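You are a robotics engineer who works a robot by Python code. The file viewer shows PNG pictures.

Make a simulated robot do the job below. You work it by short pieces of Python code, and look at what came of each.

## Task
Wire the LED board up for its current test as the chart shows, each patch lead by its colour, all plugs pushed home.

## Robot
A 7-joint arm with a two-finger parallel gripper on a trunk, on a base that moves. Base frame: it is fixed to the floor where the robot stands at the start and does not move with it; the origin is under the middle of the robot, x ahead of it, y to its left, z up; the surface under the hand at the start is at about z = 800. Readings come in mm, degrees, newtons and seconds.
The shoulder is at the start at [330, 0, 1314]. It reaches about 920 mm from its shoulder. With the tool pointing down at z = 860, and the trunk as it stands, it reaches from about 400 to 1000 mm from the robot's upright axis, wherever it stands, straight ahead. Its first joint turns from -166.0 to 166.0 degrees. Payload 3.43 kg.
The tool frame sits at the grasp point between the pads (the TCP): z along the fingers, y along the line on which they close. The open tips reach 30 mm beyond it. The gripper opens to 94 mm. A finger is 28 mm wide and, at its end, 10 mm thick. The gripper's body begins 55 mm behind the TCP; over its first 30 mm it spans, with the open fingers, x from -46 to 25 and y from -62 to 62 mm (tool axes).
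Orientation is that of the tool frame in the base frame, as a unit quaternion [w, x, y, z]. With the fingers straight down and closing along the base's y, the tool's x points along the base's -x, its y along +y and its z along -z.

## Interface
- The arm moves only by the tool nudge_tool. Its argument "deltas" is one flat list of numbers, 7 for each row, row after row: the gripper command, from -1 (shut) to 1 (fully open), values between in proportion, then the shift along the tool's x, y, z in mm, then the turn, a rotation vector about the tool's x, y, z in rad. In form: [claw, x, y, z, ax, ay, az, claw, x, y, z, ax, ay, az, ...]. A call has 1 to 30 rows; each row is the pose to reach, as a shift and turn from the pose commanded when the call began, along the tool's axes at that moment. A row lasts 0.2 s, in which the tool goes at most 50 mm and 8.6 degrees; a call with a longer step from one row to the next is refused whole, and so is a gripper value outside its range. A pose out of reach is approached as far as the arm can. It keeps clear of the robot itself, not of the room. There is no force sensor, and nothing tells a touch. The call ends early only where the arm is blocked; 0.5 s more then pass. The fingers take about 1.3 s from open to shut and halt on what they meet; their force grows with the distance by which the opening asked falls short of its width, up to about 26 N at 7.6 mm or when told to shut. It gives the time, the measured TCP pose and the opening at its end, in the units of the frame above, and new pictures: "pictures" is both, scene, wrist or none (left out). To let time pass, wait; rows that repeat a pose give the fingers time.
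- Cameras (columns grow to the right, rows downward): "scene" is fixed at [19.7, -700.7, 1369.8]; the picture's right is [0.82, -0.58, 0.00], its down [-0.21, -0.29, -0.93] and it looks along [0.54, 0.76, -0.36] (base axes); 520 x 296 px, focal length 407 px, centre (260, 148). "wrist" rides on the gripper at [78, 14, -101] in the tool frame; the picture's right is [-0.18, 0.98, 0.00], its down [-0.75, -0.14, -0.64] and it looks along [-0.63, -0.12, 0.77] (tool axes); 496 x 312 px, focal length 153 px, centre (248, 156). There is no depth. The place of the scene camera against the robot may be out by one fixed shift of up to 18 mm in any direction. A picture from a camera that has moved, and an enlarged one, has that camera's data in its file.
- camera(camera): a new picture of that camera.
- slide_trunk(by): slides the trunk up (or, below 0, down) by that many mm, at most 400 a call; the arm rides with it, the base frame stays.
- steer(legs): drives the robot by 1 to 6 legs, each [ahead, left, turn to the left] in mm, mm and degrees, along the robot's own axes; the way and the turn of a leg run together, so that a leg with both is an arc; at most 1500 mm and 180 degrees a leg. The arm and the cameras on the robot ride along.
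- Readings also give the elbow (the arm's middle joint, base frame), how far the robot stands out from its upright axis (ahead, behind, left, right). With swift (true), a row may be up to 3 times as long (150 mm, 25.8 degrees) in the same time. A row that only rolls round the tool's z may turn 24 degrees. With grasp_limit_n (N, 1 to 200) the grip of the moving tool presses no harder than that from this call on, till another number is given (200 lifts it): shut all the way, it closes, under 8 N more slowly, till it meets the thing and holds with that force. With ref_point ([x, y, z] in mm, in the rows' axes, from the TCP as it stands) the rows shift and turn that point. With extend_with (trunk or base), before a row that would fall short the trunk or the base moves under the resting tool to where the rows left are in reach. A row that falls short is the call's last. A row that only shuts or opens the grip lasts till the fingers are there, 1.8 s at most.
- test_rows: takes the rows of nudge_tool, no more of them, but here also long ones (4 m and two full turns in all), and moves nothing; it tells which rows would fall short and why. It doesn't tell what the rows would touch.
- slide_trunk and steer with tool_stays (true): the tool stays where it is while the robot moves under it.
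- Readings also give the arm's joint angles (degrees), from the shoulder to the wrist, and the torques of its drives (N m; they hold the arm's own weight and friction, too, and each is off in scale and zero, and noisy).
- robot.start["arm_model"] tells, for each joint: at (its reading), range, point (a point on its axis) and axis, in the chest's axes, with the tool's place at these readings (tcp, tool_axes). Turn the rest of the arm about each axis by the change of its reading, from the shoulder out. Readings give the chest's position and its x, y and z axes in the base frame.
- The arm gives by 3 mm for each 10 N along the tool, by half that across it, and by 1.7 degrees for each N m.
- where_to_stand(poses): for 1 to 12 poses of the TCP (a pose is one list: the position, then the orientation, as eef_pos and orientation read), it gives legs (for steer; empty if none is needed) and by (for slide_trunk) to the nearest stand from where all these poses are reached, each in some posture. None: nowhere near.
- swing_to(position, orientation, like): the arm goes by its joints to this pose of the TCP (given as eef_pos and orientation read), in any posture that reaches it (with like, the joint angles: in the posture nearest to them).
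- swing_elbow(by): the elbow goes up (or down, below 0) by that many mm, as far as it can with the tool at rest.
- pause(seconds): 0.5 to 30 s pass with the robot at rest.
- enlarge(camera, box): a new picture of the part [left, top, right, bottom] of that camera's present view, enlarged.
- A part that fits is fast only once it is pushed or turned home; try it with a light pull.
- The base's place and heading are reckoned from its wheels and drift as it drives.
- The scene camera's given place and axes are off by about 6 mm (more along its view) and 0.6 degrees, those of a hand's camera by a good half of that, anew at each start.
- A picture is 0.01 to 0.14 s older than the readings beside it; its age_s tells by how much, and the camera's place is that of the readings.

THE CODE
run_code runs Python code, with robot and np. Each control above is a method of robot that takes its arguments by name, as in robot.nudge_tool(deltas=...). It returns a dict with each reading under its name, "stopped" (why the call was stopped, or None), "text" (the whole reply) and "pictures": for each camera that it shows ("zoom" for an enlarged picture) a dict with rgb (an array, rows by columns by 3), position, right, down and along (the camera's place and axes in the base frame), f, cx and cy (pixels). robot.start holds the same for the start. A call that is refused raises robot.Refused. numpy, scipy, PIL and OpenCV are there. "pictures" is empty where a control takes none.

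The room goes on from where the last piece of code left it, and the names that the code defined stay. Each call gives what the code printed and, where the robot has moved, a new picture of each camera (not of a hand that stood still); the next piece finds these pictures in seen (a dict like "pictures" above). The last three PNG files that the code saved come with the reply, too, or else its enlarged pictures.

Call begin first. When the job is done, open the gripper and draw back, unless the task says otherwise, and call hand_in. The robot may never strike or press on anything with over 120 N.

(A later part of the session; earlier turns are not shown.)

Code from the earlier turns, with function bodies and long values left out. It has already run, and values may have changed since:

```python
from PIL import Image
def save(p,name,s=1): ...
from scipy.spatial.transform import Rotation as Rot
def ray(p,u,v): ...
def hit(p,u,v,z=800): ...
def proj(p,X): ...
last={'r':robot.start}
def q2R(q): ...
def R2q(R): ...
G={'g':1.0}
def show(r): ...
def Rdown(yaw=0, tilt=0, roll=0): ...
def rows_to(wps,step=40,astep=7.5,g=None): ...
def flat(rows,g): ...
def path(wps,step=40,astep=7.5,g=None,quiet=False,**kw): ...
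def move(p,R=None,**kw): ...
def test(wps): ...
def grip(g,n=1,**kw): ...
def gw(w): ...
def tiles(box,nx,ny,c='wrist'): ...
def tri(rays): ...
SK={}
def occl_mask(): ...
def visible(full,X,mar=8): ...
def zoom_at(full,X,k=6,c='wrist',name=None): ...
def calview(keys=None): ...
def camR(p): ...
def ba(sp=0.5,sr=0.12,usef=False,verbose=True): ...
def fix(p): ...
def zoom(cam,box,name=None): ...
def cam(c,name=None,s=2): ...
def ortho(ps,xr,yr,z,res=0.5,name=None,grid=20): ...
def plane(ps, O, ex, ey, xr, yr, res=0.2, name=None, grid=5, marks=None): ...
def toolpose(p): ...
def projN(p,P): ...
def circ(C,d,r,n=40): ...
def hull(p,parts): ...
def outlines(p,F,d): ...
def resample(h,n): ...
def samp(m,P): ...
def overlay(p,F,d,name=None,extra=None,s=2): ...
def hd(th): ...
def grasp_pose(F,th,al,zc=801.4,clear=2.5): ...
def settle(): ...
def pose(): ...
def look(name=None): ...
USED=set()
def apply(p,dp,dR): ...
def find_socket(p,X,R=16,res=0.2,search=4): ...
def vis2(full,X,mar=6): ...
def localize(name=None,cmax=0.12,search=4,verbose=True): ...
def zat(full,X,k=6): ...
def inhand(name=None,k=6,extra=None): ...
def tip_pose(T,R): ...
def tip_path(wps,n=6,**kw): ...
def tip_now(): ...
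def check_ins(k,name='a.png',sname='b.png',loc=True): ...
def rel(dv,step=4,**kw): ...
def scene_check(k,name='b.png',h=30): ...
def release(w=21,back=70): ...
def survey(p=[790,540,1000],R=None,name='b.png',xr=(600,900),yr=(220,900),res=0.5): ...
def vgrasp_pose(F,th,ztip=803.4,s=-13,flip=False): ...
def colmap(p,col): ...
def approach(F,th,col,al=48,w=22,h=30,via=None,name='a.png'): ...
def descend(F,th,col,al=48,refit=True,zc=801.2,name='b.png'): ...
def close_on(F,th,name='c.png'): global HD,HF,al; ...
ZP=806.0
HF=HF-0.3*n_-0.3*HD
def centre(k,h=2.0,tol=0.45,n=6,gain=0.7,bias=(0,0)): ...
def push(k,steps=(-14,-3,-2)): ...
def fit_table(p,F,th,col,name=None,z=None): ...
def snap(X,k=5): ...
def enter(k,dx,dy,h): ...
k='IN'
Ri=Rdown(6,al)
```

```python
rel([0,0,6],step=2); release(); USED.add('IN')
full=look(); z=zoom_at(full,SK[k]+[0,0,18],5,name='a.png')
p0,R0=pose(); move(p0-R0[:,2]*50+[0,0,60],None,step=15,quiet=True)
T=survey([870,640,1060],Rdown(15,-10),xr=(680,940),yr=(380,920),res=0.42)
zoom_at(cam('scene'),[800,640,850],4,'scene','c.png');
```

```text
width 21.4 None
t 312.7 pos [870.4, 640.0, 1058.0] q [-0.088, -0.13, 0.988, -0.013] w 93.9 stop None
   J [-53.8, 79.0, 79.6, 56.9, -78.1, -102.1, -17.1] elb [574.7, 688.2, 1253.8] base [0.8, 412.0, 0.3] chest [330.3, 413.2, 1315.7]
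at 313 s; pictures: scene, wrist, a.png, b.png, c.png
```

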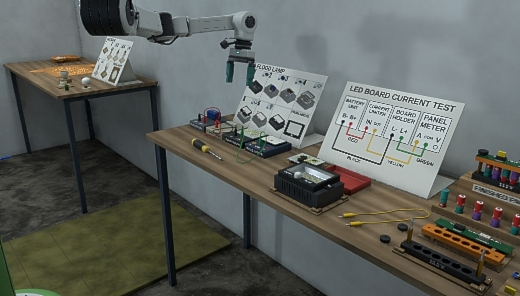

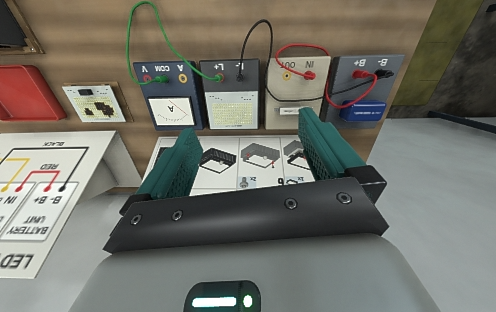

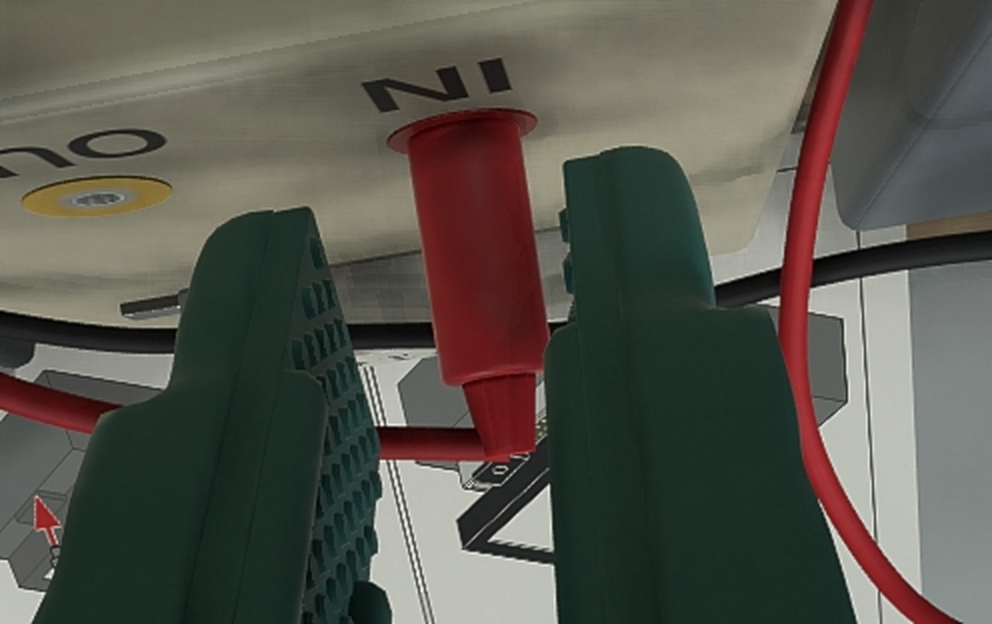

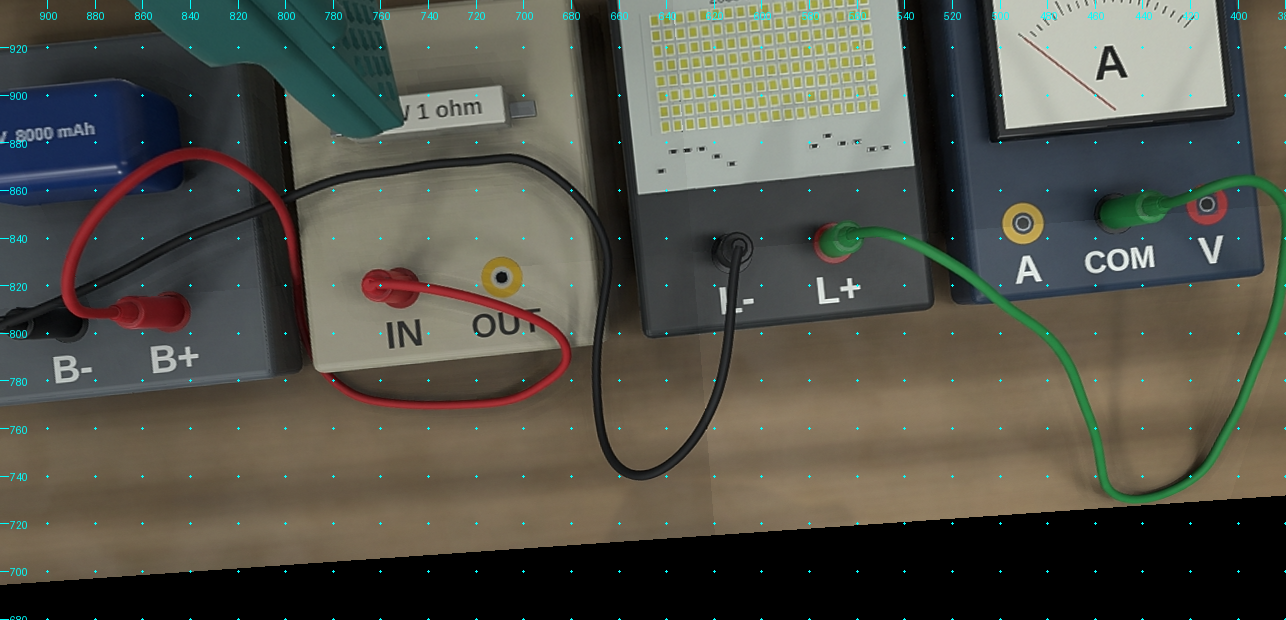

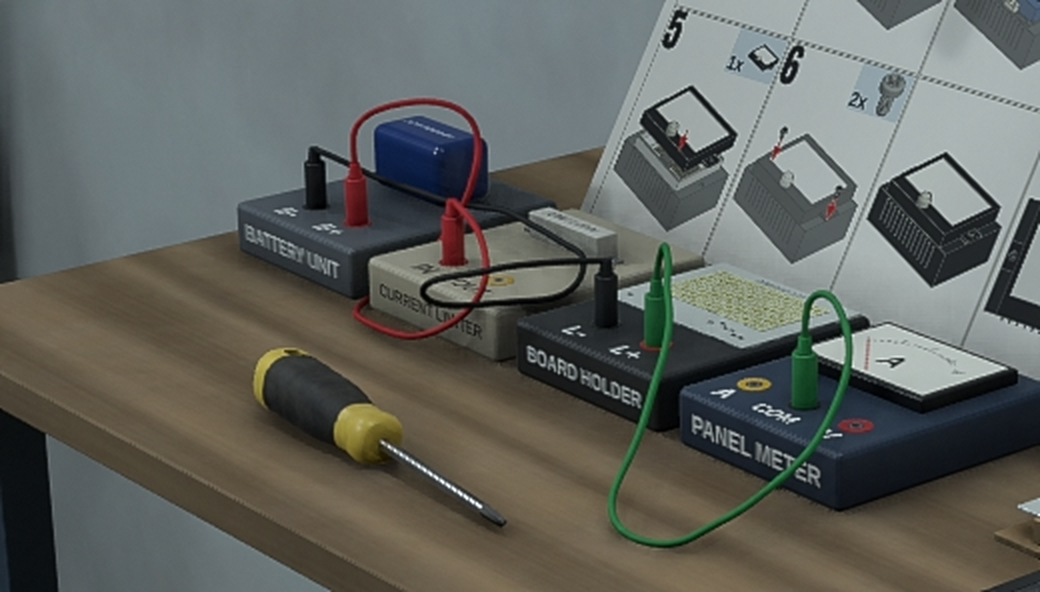

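```python
R=Rdown(6,0)
path([([838,701,990],R),([838,701,910],R)],g=gw(2),step=25,quiet=True); full=localize()
move([838,701,865],R,step=8,quiet=True)
a1=snap([800,720,850],6)
r=path([([790,700,864],R),([765,712,860],R)],step=6); a2=snap([800,720,850],6)
r=path([([752,745,856],R),([750,775,856],R)],step=6); a3=snap([800,720,850],6)
move([745,755,860],R,step=6,quiet=True); move([745,750,960],R,step=20,quiet=True); a4=snap([800,720,850],6)
Image.fromarray(np.vstack([np.hstack([a1,a2]),np.hstack([a3,a4])])).save('a.png')
```

```text
loc [('A', np.float64(0.01))] [ 0.3  -0.18 -0.16  0.08 -0.    0.04] cost 0.6 TCP [837.14 700.69 909.79]
t 319.0 pos [765.5, 714.0, 859.6] q [0.003, -0.05, 0.999, 0.001] w 1.8 stop None
   J [-76.6, 62.0, 91.5, 70.1, -63.9, -79.2, -2.0] elb [441.9, 724.8, 1141.6] base [0.8, 412.0, 0.3] chest [330.7, 413.2, 1315.1]
t 321.8 pos [749.5, 774.1, 856.3] q [-0.005, -0.054, 0.999, 0.0] w 1.8 stop None
   J [-78.2, 62.8, 90.1, 61.8, -65.7, -77.9, 7.5] elb [437.9, 731.1, 1150.1] base [0.8, 412.0, 0.3] chest [331.3, 413.6, 1316.4]
at 325 s; pictures: scene, wrist, a.png
```

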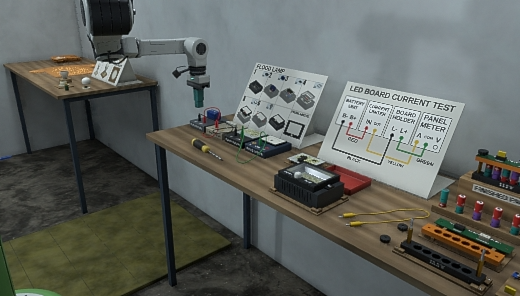

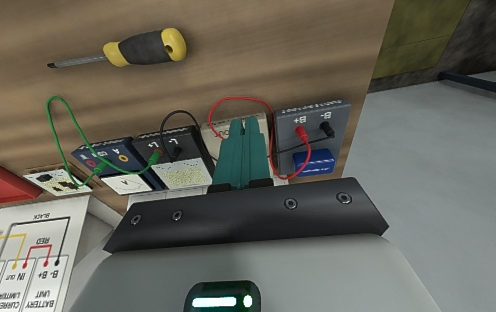

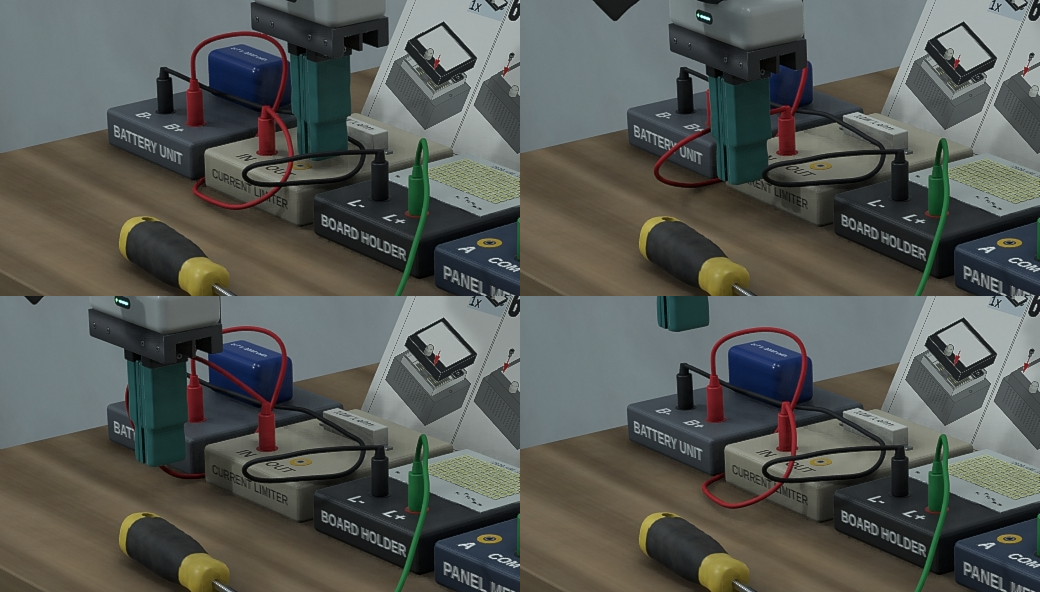

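```python
move([880,680,1000],Rdown(10,-10),g=1.0,quiet=True); full=localize()
zA=zat(full,[800,715,845],3); ortho([zA],(730,880),(620,820),845,0.2,'b.png',10)
zoom_at(cam('scene'),[800,700,850],6,'scene','c.png');
```

```text
loc [('A', np.float64(0.02)), ('OUT', np.float64(0.01))] [ 0.41 -0.77  1.19  0.05 -0.03  0.02] cost 0.2 TCP [ 880.75  680.1  1000.26]
at 327 s; pictures: scene, wrist, b.png, c.png
```

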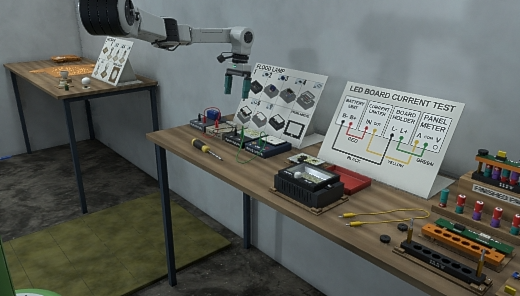

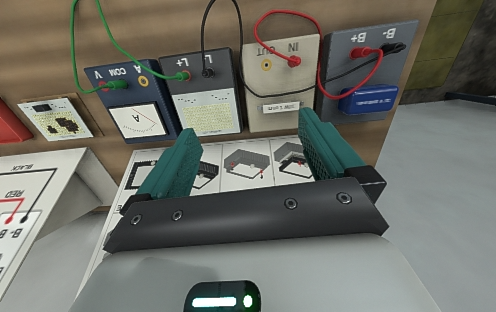

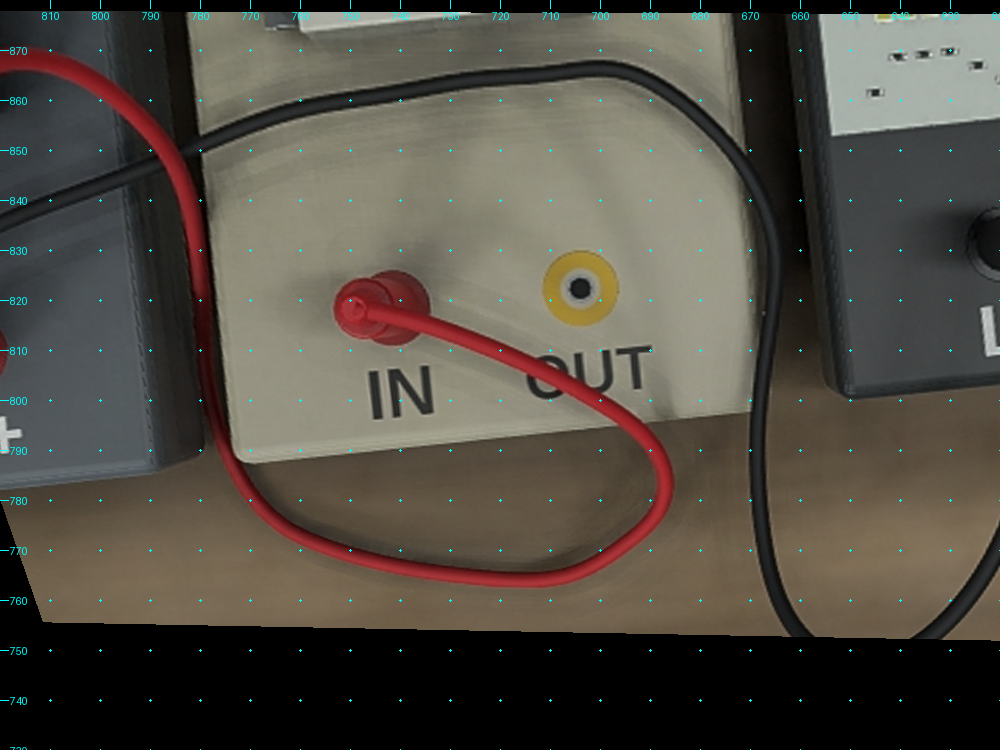

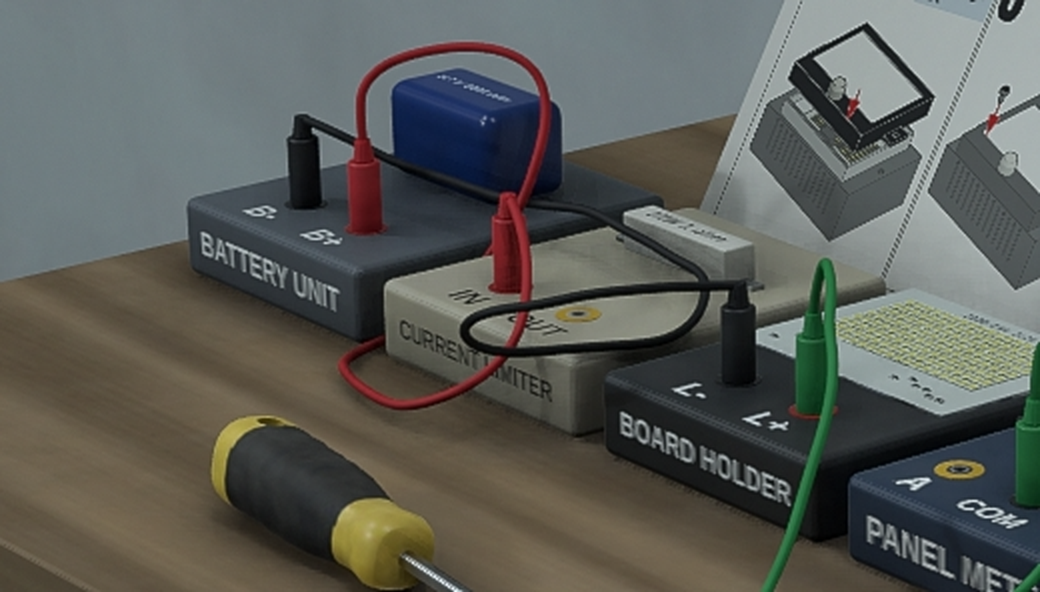

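```python
r=path([([780,500,1060],Rdown(0,0)),([700,200,1060],Rdown(-20,0)),([720,-20,1020],Rdown(-20,5))],step=40)
full=look()
T=[zoom_at(full,X,2.5) for X in ([770,-60,806],[900,-120,806])]
ortho(T,(660,1000),(-220,100),805,0.33,'b.png',20);
test([([760,-45,900],Rdown(-20,0)),([760,-45,833],Rdown(-20,0))])
```

```text
t 331.1 pos [721.0, -20.7, 1021.5] q [0.04, 0.171, 0.984, -0.008] w 94.0 stop None
   J [9.9, 74.9, 82.1, 72.0, -69.1, -90.2, -60.6] elb [676.1, 314.5, 1226.9] base [0.9, 412.1, 0.3] chest [332.1, 415.0, 1318.4]
every row is in reach
at 331 s; pictures: scene, wrist, b.png
```

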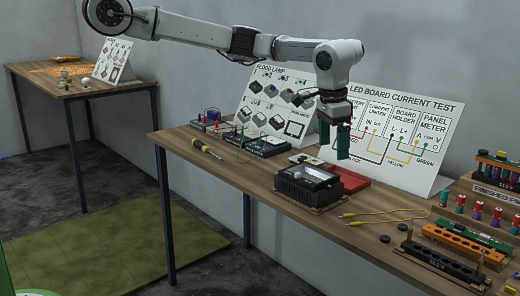

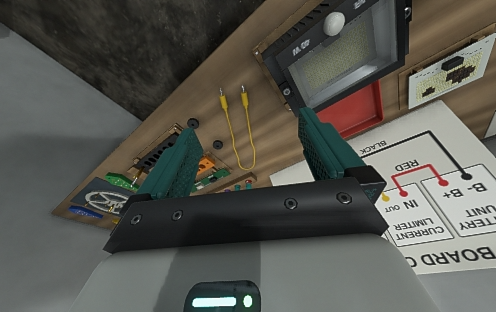

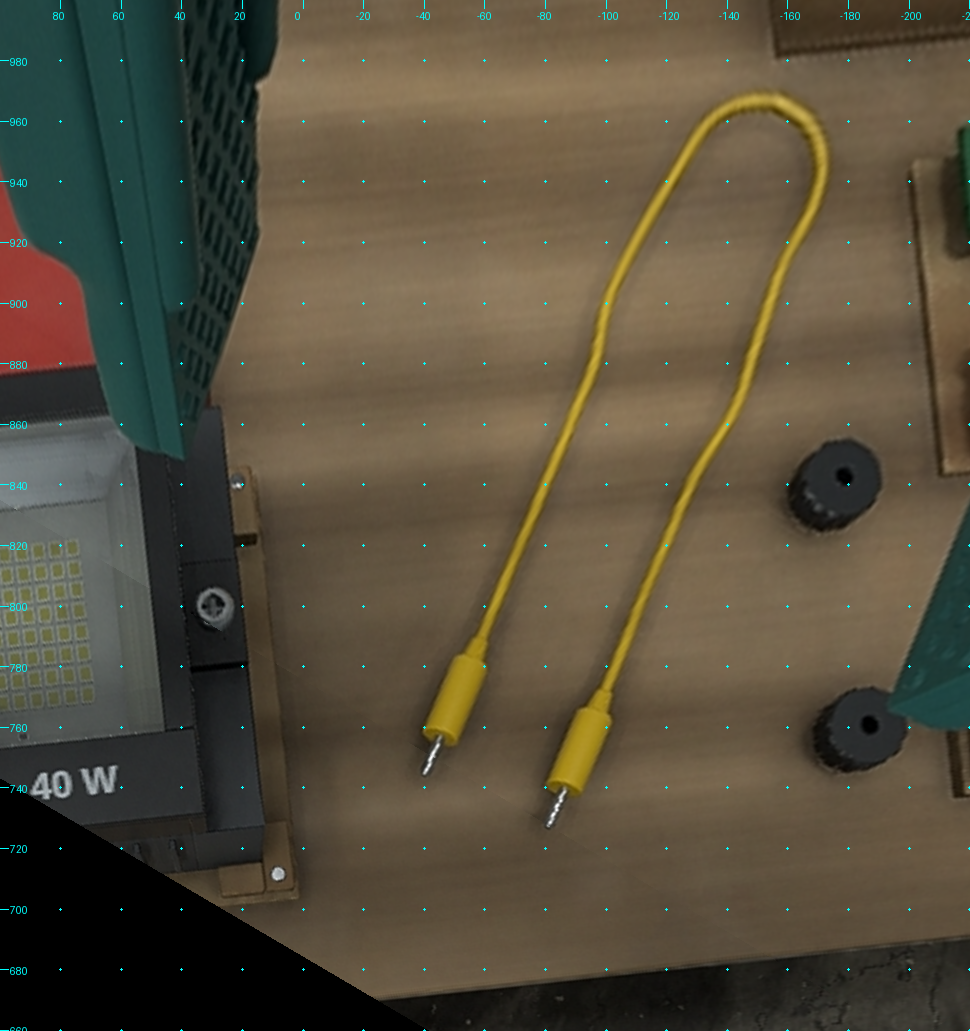

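```python
r=robot.slide_trunk(by=-60); last['r']=r; show(r)
Fy=np.array([756.5,-45.3,ZP]); thy=157
p,R=vgrasp_pose(Fy,thy,801.6)
r=move(p+[0,0,35],R,g=gw(28),step=20)
full=localize(); z=zat(full,Fy-10*hd(thy),5); Fy,thy=fit_table(z,Fy,thy,'yellow','a.png')
test([(p,R),(p+[10,-10,150],Rdown(0,-10)),([775,-75,1150],Rdown(35,-30)),([770,-85,1330],Rdown(45,-40)),([770,100,1370],Rdown(60,-30)),([790,260,1370],Rdown(70,-20))])
```

```text
t 332.5 pos [721.7, -20.3, 961.1] q [0.042, 0.171, 0.984, -0.008] w 94.0 stop None
   J [9.7, 75.7, 83.1, 72.2, -70.1, -89.5, -60.9] elb [680.4, 313.8, 1170.0] base [0.8, 412.0, 0.3] chest [331.4, 413.7, 1257.2]
t 334.0 pos [768.8, -50.4, 868.2] q [0.001, 0.2, 0.98, 0.002] w 27.8 stop None
   J [21.9, 70.2, 80.0, 40.4, -69.4, -81.4, -39.1] elb [644.4, 251.0, 1137.3] base [0.8, 412.0, 0.3] chest [331.3, 413.7, 1257.2]
loc [] [ 0.36 -0.47  0.    0.    0.    0.  ] cost 0.0 TCP [768.44 -49.93 868.2 ]
plug F [755.19, -44.84, 806.0] heading 157.5 score 0.33
every row is in reach
at 334 s; pictures: scene, wrist, a.png
```

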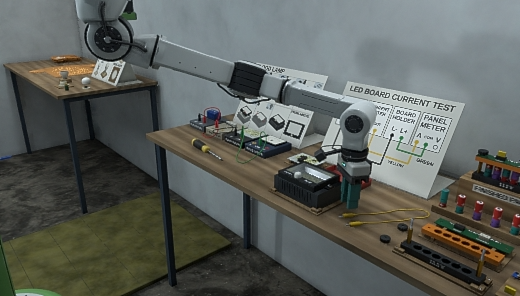

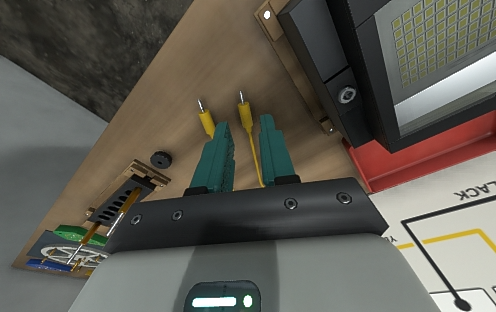

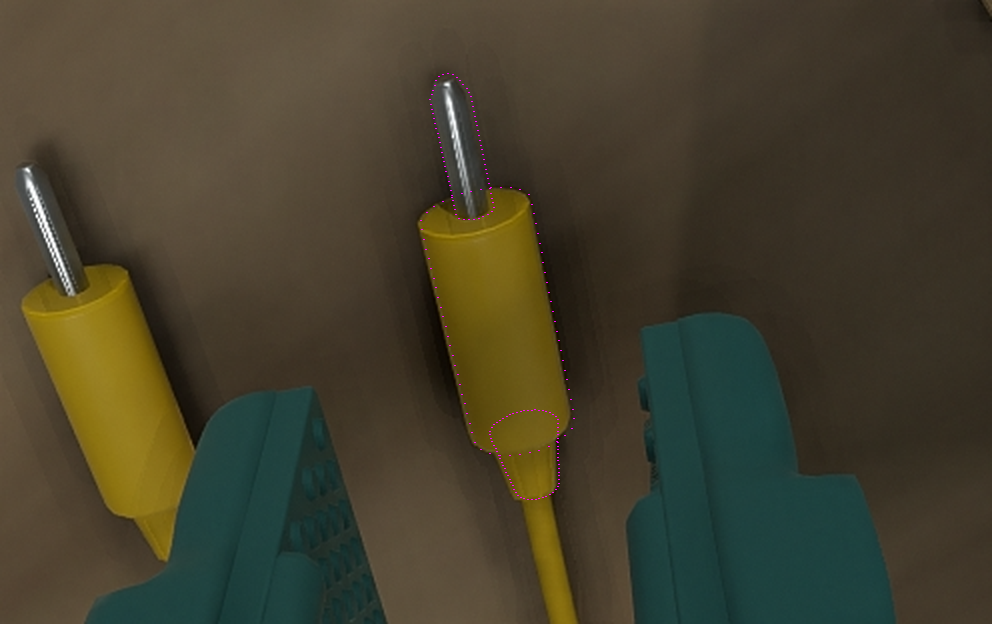

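```python
p,R=vgrasp_pose(Fy,thy,801.8)
move(p,R,step=8,quiet=True); full=localize(); print(p-pose()[0])
grip(-1,2); full=localize(); p0,R0=pose(); HF=R0.T@(Fy-p0); HD=R0.T@hd(thy); print(HF,HD)
inhand('a.png',4)
r=path([(p0+[5,-3,60],None),([785,-60,1000],Rdown(-5,-12))],step=15,astep=5)
r=path([([790,-78,1130],Rdown(25,-30))],step=15,astep=5)
zoom_at(cam('scene'),[820,-80,940],2,'scene','b.png');
```

```text
loc [] [ 0.77  0.05 -0.69  0.    0.    0.  ] cost 0.0 TCP [766.73 -50.05 831.99]
[ 0.5  0.2 -0.2]
width 10.6 None
loc [] [ 0.36 -0.59  0.44  0.    0.    0.  ] cost 0.0 TCP [766.44 -49.31 831.96]
[12.1 -0.1 26. ] [ 1. -0.  0.]
t 339.8 pos [785.1, -61.6, 999.7] q [-0.104, 0.045, 0.994, 0.005] w 10.6 stop None
   J [28.7, 81.0, 70.5, 22.4, -77.1, -97.4, -45.1] elb [637.9, 207.1, 1210.5] base [0.8, 412.0, 0.3] chest [331.4, 413.7, 1257.0]
t 342.7 pos [789.0, -76.1, 1128.8] q [-0.252, -0.211, 0.943, -0.057] w 10.6 stop None
   J [41.0, 87.2, -54.5, 17.5, 29.6, -114.6, -59.0] elb [630.5, 192.6, 1260.0] base [0.8, 412.0, 0.3] chest [331.1, 413.1, 1255.0]
at 343 s; pictures: scene, wrist, a.png, b.png
```

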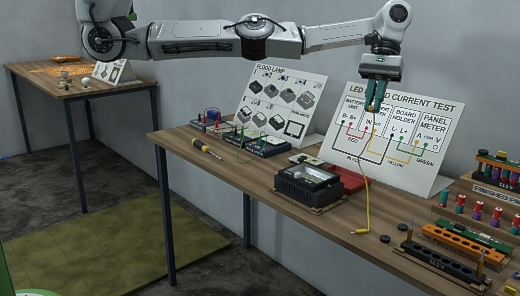

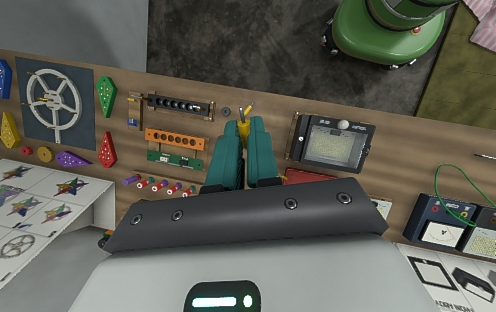

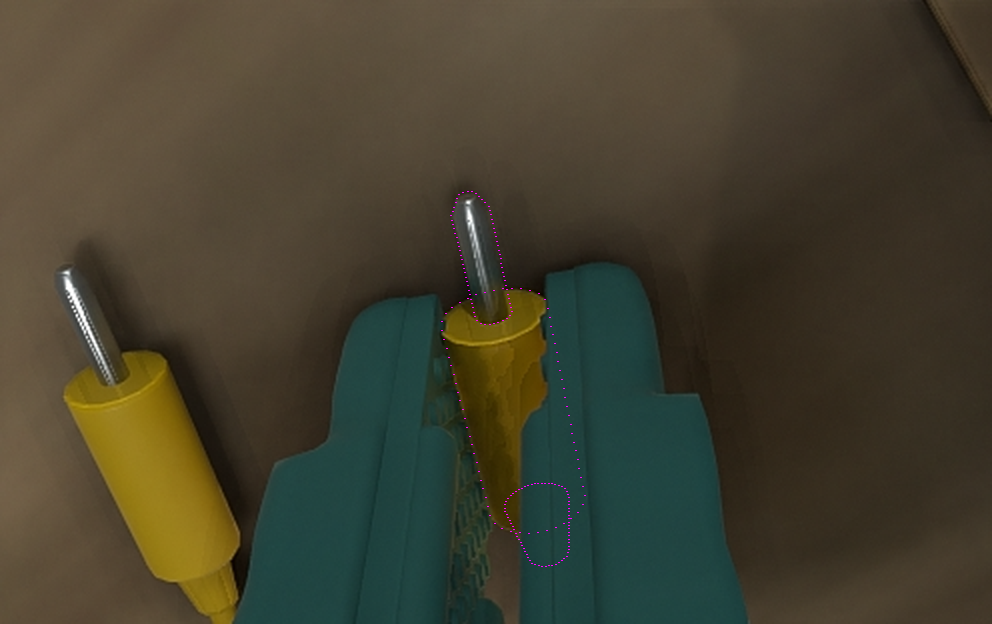

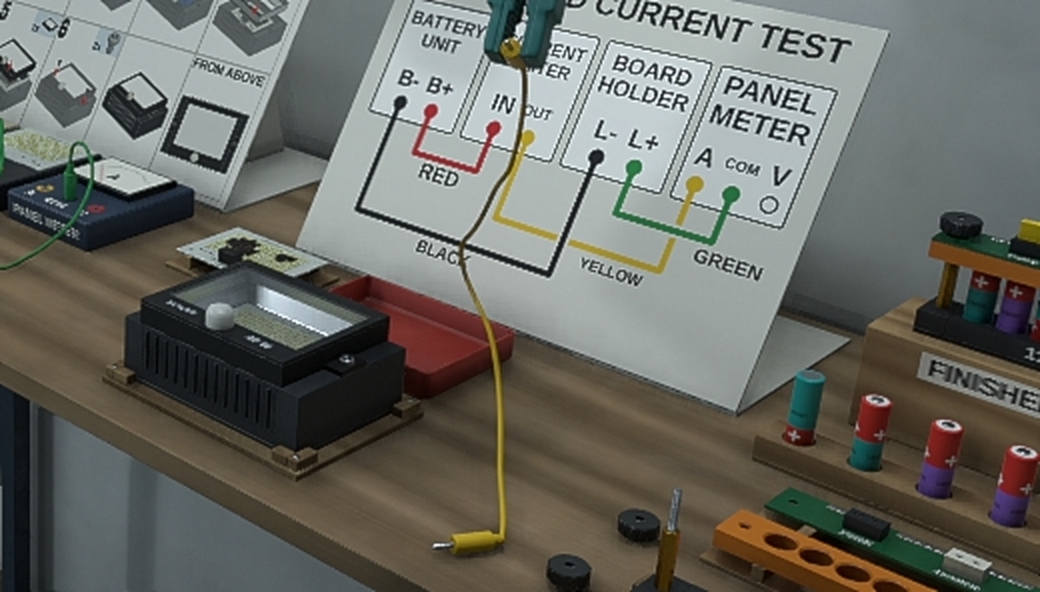

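```python
print(last['r']['trunk travel left (down, up)'])
r=move([775,-78,1135],None,step=10,quiet=True)
for b in (50,50,50):
    r=robot.slide_trunk(by=b); last['r']=r
show(r); print(r['trunk travel left (down, up)'])
zoom_at(cam('scene'),[780,-80,1000],1.5,'scene','b.png');
test([([765,-60,1330],Rdown(30,-25)),([765,-20,1380],Rdown(40,-20)),([770,100,1390],Rdown(55,-15)),([790,260,1390],Rdown(70,-10))])
```

```text
[-452.0, 158.0]
t 351.5 pos [775.1, -78.9, 1285.7] q [-0.254, -0.21, 0.942, -0.058] w 10.6 stop None
   J [36.3, 83.9, -7.6, 18.1, -20.7, -115.4, -68.3] elb [631.5, 200.0, 1405.1] base [0.8, 412.0, 0.3] chest [331.3, 413.7, 1404.9]
[-602.0, 8.0]
every row is in reach
at 352 s; pictures: scene, wrist, b.png
```

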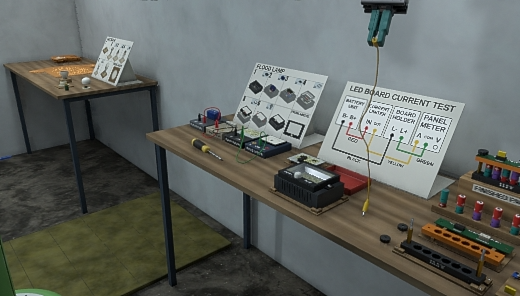

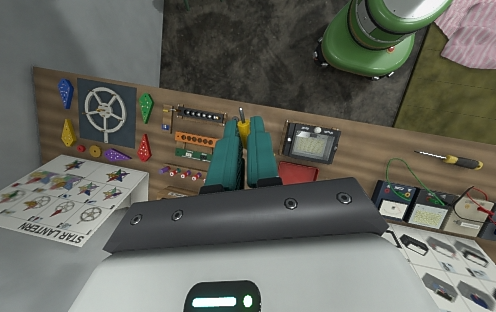

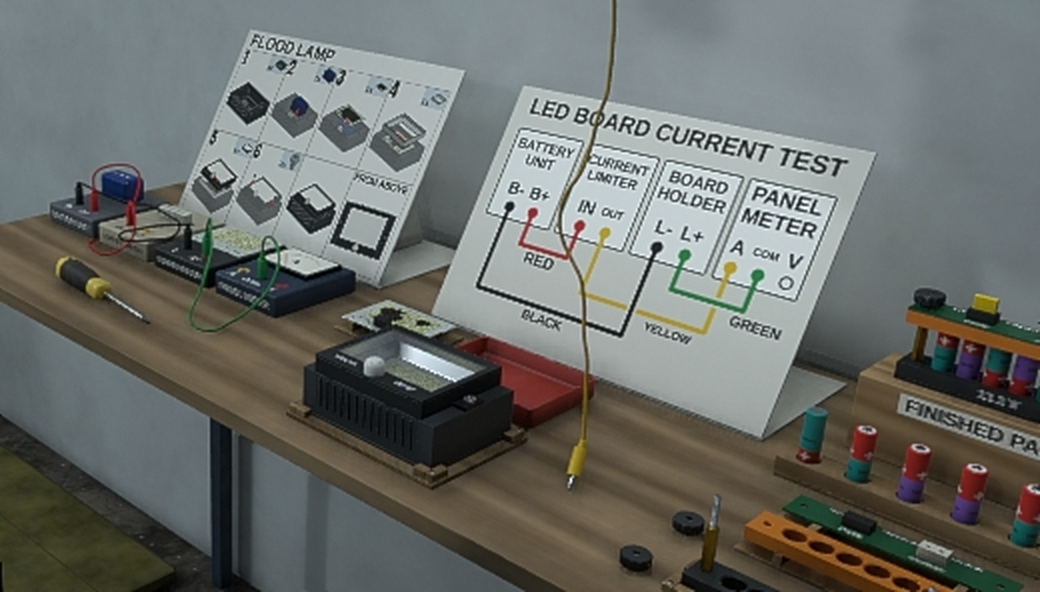

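```python
r=path([([768,-68,1345],Rdown(30,-25)),([765,-50,1412],Rdown(35,-22))],step=8,astep=3)
if not r['stopped'] and r['eef_pos'][2]>1400:
    zoom_at(cam('scene'),[780,0,950],2,'scene','a.png')
    r=path([([770,100,1412],Rdown(50,-18)),([780,245,1412],Rdown(65,-15))],step=8,astep=3)
    r=robot.pause(seconds=2); last['r']=r
    zoom_at(cam('scene'),[780,260,930],2.5,'scene','b.png');
```

```text
t 355.9 pos [766.0, -50.8, 1414.1] q [-0.183, -0.295, 0.936, -0.055] w 10.6 stop None
   J [25.0, 93.7, 44.0, 30.9, -74.4, -116.0, -93.8] elb [656.7, 233.3, 1461.0] base [0.8, 412.0, 0.3] chest [332.3, 414.5, 1410.1]
t 364.8 pos [778.4, 243.2, 1410.3] q [-0.109, -0.533, 0.836, -0.071] w 10.6 stop None
   J [-30.3, 100.3, 72.1, 85.6, -112.0, -99.8, -126.4] elb [659.6, 565.7, 1490.4] base [0.8, 412.0, 0.3] chest [330.7, 412.4, 1407.5]
at 367 s; pictures: scene, wrist, a.png, b.png
```

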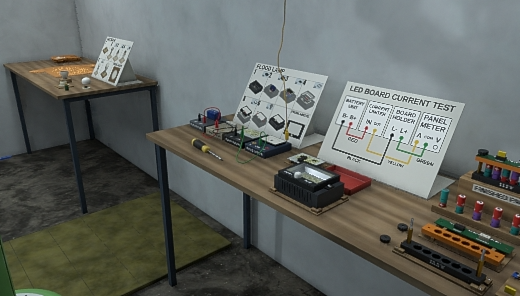

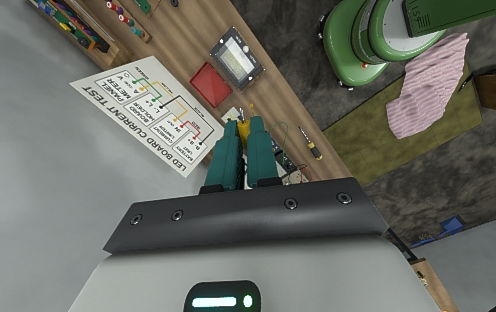

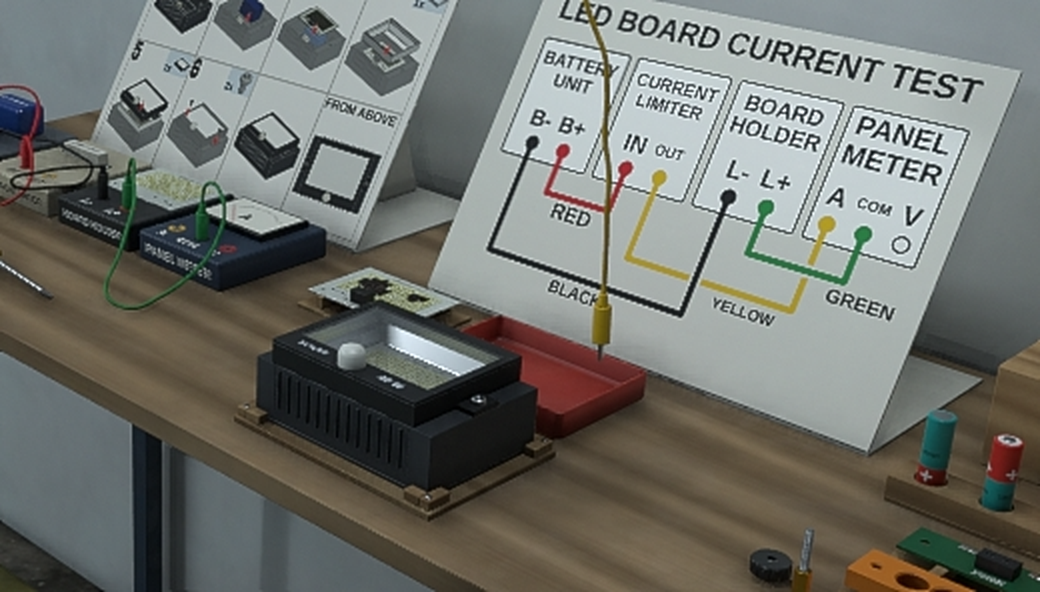

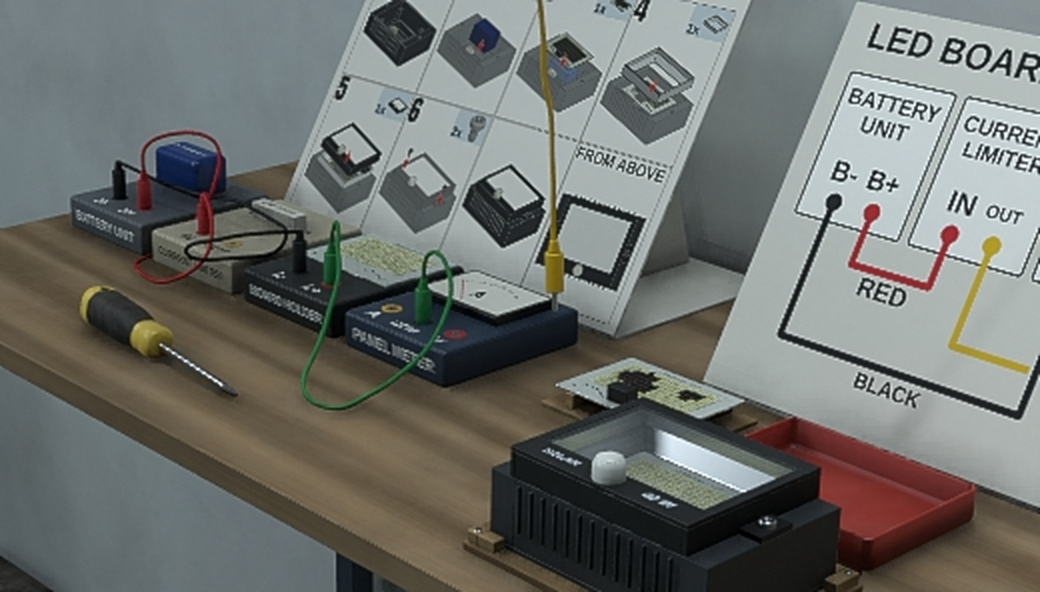

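```python
r=robot.slide_trunk(by=-40); last['r']=r
p0,R0=pose()
wps=[([765,265,p0[2]],Rdown(20,-15)),([760,275,p0[2]],Rdown(-30,-20)),([760,280,p0[2]],Rdown(-80,-25))]
test(wps)
r=path(wps,step=8,astep=4)
r=robot.slide_trunk(by=-40); last['r']=r
r=robot.pause(seconds=2); last['r']=r; show(r)
s=cam('scene'); z=zoom_at(s,[780,280,880],3,'scene','b.png')
full=look('a.png')
```

```text
every row is in reach
t 379.0 pos [760.5, 280.5, 1368.5] q [-0.167, 0.629, 0.746, 0.141] w 10.6 stop None
   J [-21.4, 117.1, 91.0, 84.0, -108.8, -115.8, 19.4] elb [652.3, 499.5, 1533.8] base [0.8, 412.0, 0.3] chest [330.6, 413.6, 1367.6]
t 382.2 pos [761.9, 280.6, 1328.6] q [-0.168, 0.627, 0.748, 0.14] w 10.6 stop None
   J [-21.4, 117.7, 91.8, 83.8, -109.6, -115.2, 19.7] elb [651.0, 497.6, 1498.5] base [0.8, 412.0, 0.3] chest [329.6, 414.1, 1326.6]
at 382 s; pictures: scene, wrist, b.png, a.png
```

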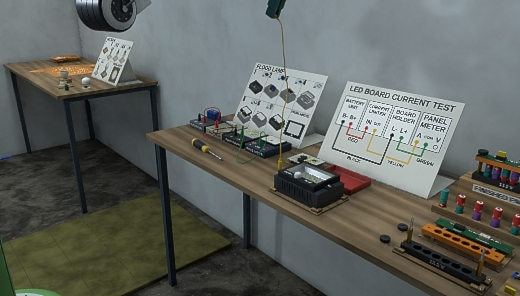

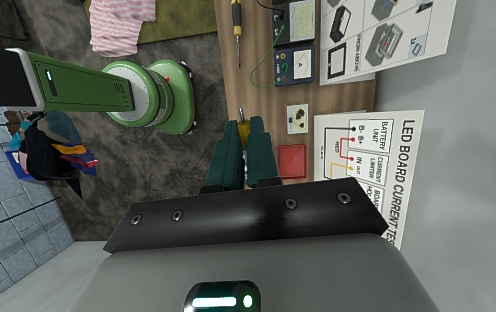

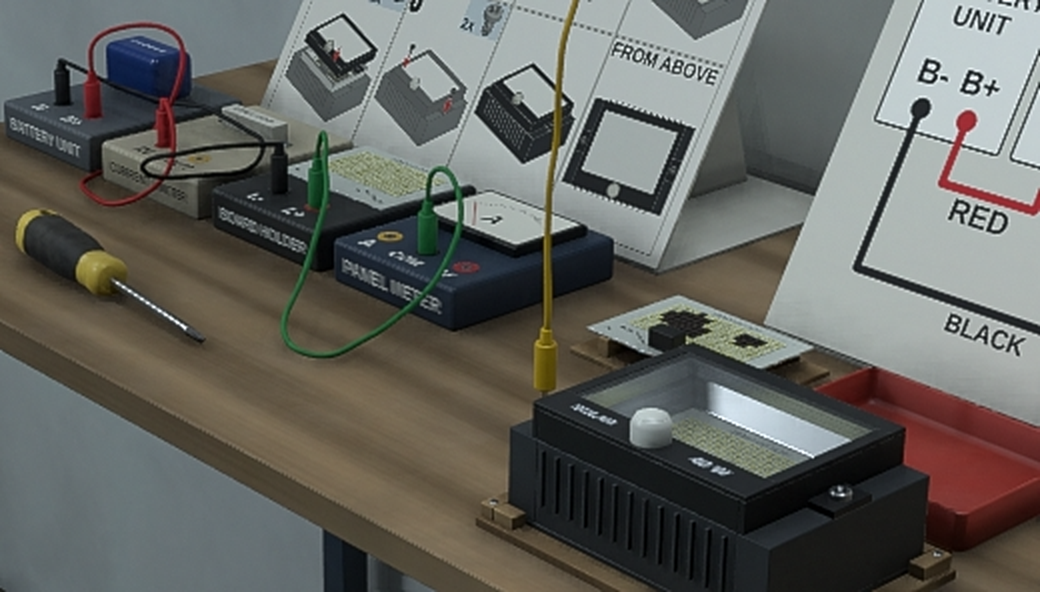

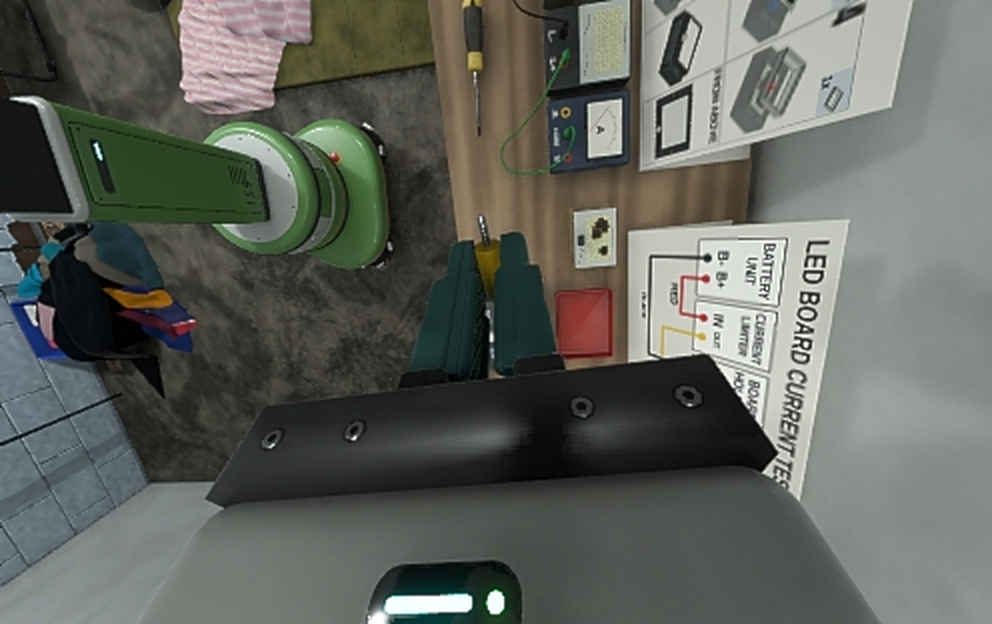

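```python
wps=[([762,312,1290],Rdown(-82,-25)),([760,370,1255],Rdown(-84,-25)),([755,470,1200],Rdown(-85,-25)),([745,580,1110],Rdown(-85,-20)),([735,670,1000],Rdown(-85,-12)),([725,730,905],Rdown(-85,-4)),([720,752,850],Rdown(-85,0))]
test(wps)
r=path(wps[:3],step=12,astep=4)
zoom_at(cam('scene'),[760,400,870],3,'scene','a.png')
if not r['stopped']:
    r=path(wps[3:],step=12,astep=4)
    zoom_at(cam('scene'),[760,480,830],2.6,'scene','b.png');
```

```text
would fall short: row 2, 3, 4, 5, 6, 7 (row 2: the arm would meet the robot's body; short by 5.0 mm and 0.0 degrees; another posture of the arm reaches the last pose; with extend_with the robot looks for a place from which the rows are in reach)
t 384.9 pos [760.3, 364.8, 1258.1] q [-0.16, 0.652, 0.727, 0.146] w 10.6 stop None
   J [-34.9, 113.0, 92.6, 97.0, -102.4, -107.7, 24.3] elb [630.7, 574.5, 1471.5] base [0.8, 412.0, 0.3] chest [329.7, 414.1, 1326.4]
Traceback (most recent call last):
  File "code87", line 7, in <module>
    r=path(wps[3:],step=12,astep=4)
  File "code3", line 38, in path
    r=robot.nudge_tool(deltas=flat(ch,G['g']),**kw); last['r']=r
Refused: row 1 steps farther than a row can; nothing moved
at 387 s; pictures: scene, wrist, a.png
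```

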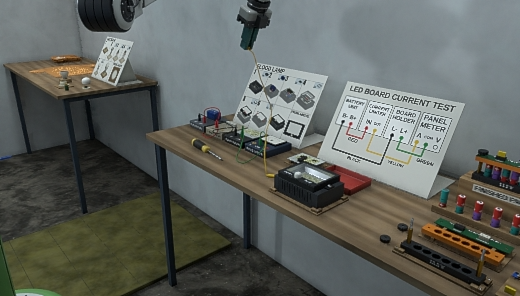

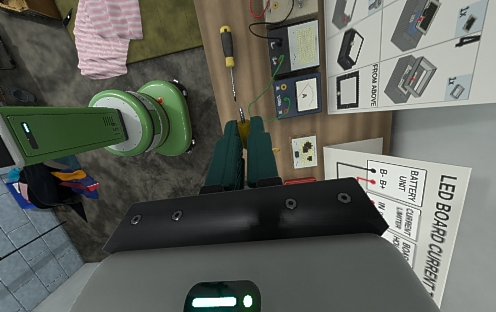

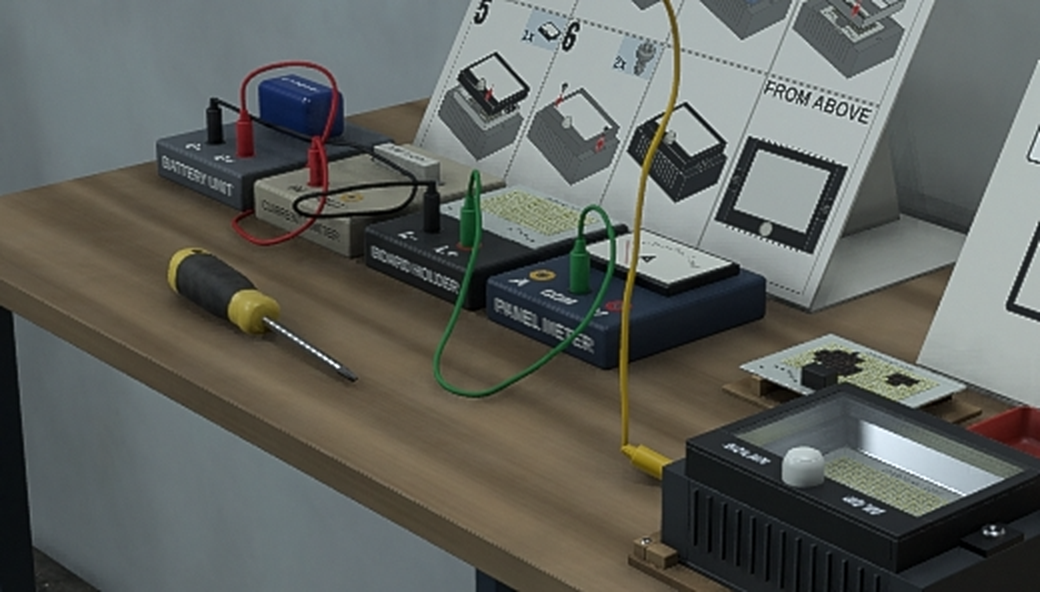

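```python
print(last['r']['text'])
def path(wps,step=40,astep=7.5,g=None,quiet=False,**kw):
    if g is not None: G['g']=g
    rows=rows_to(wps,step,astep)
    while rows:
        ch,rows=rows[:30],rows[30:]
        r=robot.nudge_tool(deltas=flat(ch,G['g']),**kw); last['r']=r
        if r['stopped']:
            print('STOPPED',r['text']); break
        if np.linalg.norm(np.array(r['eef_pos'])-ch[-1][0])>12:
            print('SHORT',r['text']); r['stopped']='short'; break
    if not quiet: show(r)
    return r
wps=[([762,380,1250],Rdown(-84,-5)),([758,470,1200],Rdown(-85,5)),([745,580,1110],Rdown(-85,0)),([735,670,1000],Rdown(-85,0)),([725,730,905],Rdown(-85,0)),([720,752,850],Rdown(-85,0))]
test(wps)
```

```text
time_s: 387.1
eef_pos: [757.4, 409.7, 1225.2]
orientation: [-0.153, 0.657, 0.725, 0.137]
width: 10.6
joint angles: [-42.1, 104.1, 87.5, 101.5, -94.1, -111.1, 26.5]
joint torques: [0.25, 14.0, -10.62, -0.78, -0.69, -0.67, 0.1]
elbow: [623.5, 627.1, 1420.2]
out of reach, approached as far as the arm can: row 5 (row 5: the arm would meet the robot's body; short by 3.0 mm and 0.0 degrees)
joints allow a turn about the tool's z of: [140.0, 0.0]
trunk travel left (down, up): [-522.0, 88.0]
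robot x, y, heading: [0.9, 412.0, 0.3]
stands out: [871.0, 450.0, 290.0, 290.0]
chest position: [331.2, 412.7, 1326.4]
chest axes: [[1.0, 0.0003, -0.0002], [-0.0003, 1.0, 0.0], [0.0002, 0.0, 1.0]]
would fall short: row 1, 2, 3, 4, 5, 6 (row 1: the arm would meet the robot's body; short by 39.0 mm and 18.0 degrees; another posture of the arm reaches the last pose; with extend_with the robot looks for a place from which the rows are in reach)
at 387 s; pictures: scene, wrist
```

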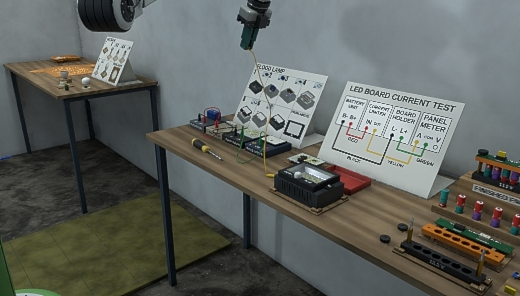

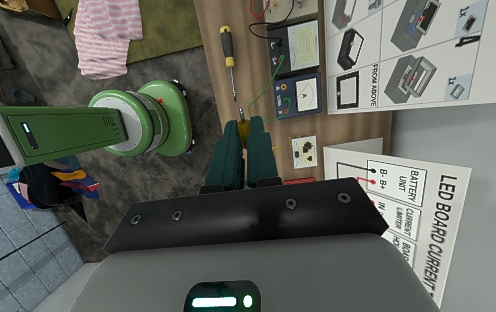

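```python
for yaw,tilt in [(-60,-25),(-45,-20),(-30,-10),(-85,-35)]:
    print(yaw,tilt)
    test([([757,415,1222],Rdown(yaw,tilt)),([755,470,1200],Rdown(yaw,tilt)),([745,580,1110],Rdown(yaw,tilt)),([735,670,1000],Rdown((yaw-85)/2,tilt/2)),([725,730,905],Rdown(-85,0)),([720,752,850],Rdown(-85,0))])
```

```text
-60 -25
would fall short: row 2, 3, 4, 5, 6 (row 2: the arm would meet the robot's body; short by 52.0 mm and 0.0 degrees; another posture of the arm reaches the last pose; with extend_with the robot looks for a place from which the rows are in reach)
-45 -20
would fall short: row 1, 2, 3, 4, 5, 6 (row 1: the arm would meet the robot's body; short by 5.0 mm and 32.0 degrees; another posture of the arm reaches the last pose; with extend_with the robot looks for a place from which the rows are in reach)
-30 -10
would fall short: row 1, 2, 3, 4, 5, 6 (row 1: the arm would meet the robot's body; short by 6.0 mm and 55.0 degrees; another posture of the arm reaches the last pose; with extend_with the robot looks for a place from which the rows are in reach)
-85 -35
would fall short: row 2, 3, 4, 5, 6 (row 2: the arm would meet the robot's body; short by 49.0 mm and 0.0 degrees; another posture of the arm reaches the last pose; with extend_with the robot looks for a place from which the rows are in reach)
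at 387 s; pictures: scene, wrist
```

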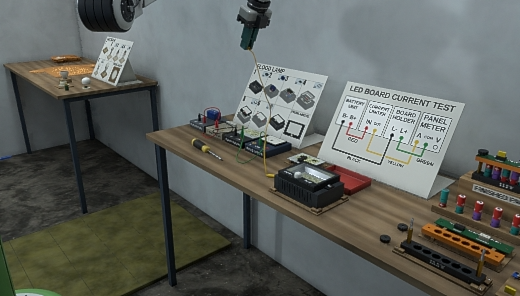

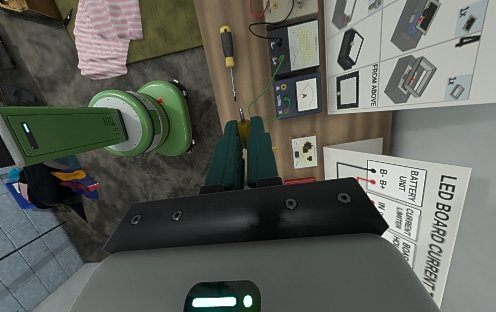

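```python
r=robot.swing_elbow(by=90); last['r']=r; show(r)
for yaw,tilt in [(-85,-25),(-105,-20)]:
    wps=[([757,415,1222],Rdown(yaw,tilt)),([755,470,1200],Rdown(yaw,tilt)),([745,580,1110],Rdown(yaw,tilt)),([735,670,1000],Rdown((yaw-85)/2,tilt/2)),([725,730,905],Rdown(-85,0)),([720,752,850],Rdown(-85,0))]
    print(yaw,tilt); test(wps)
```

```text
t 387.6 pos [757.5, 409.7, 1225.4] q [-0.154, 0.657, 0.725, 0.138] w 10.6 stop None
   J [-42.0, 104.2, 87.5, 101.5, -94.1, -111.2, 26.5] elb [623.1, 625.3, 1419.1] base [0.8, 412.0, 0.3] chest [331.2, 412.9, 1326.4]
-85 -25
would fall short: row 1, 2, 3, 4, 5, 6 (row 1: the arm would meet the robot's body; short by 6.0 mm and 1.0 degrees; another posture of the arm reaches the last pose; with extend_with the robot looks for a place from which the rows are in reach)
-105 -20
would fall short: row 1, 2, 3, 4, 5, 6 (row 1: the arm would meet the robot's body; short by 6.0 mm and 21.0 degrees; another posture of the arm reaches the last pose; with extend_with the robot looks for a place from which the rows are in reach)
at 388 s; pictures: scene, wrist
```

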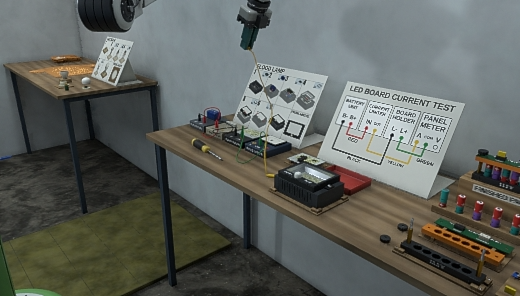

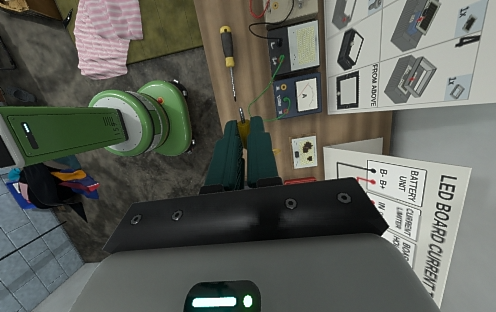

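```python
p0,R0=pose()
def tst(wps):
    p0,R0=pose(); rows=[(np.array(p,float),R0 if R is None else R) for p,R in wps]
    return robot.test_rows(deltas=flat(rows,G['g']))['text']
for n,d in dict(down=[0,0,-40],up=[0,0,40],fwd=[40,0,0],back=[-40,0,0],left=[0,40,0],right=[0,-40,0]).items(): print(n,tst([(p0+d,None)])[:110])
for ax in 'xyz':
    for a in (-15,15): print(ax,a,tst([(p0,R0@Rot.from_euler(ax,a,degrees=True).as_matrix())])[:110])
```

```text
down every row is in reach
up would fall short: row 1 (row 1: the arm would meet the robot's body; short by 19.0 mm and 0.0 degrees; another
fwd every row is in reach
back would fall short: row 1 (row 1: the arm would meet the robot's body; short by 40.0 mm and 0.0 degrees; another
left would fall short: row 1 (row 1: the arm would meet the robot's body; short by 40.0 mm and 0.0 degrees; another
right every row is in reach
x -15 would fall short: row 1 (row 1: the arm would meet the robot's body; short by 0.0 mm and 15.0 degrees; another
x 15 every row is in reach
y -15 would fall short: row 1 (row 1: the arm would meet the robot's body; short by 0.0 mm and 16.0 degrees; another
y 15 every row is in reach
z -15 every row is in reach
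z 15 every row is in reach
at 388 s; pictures: scene, wrist
```

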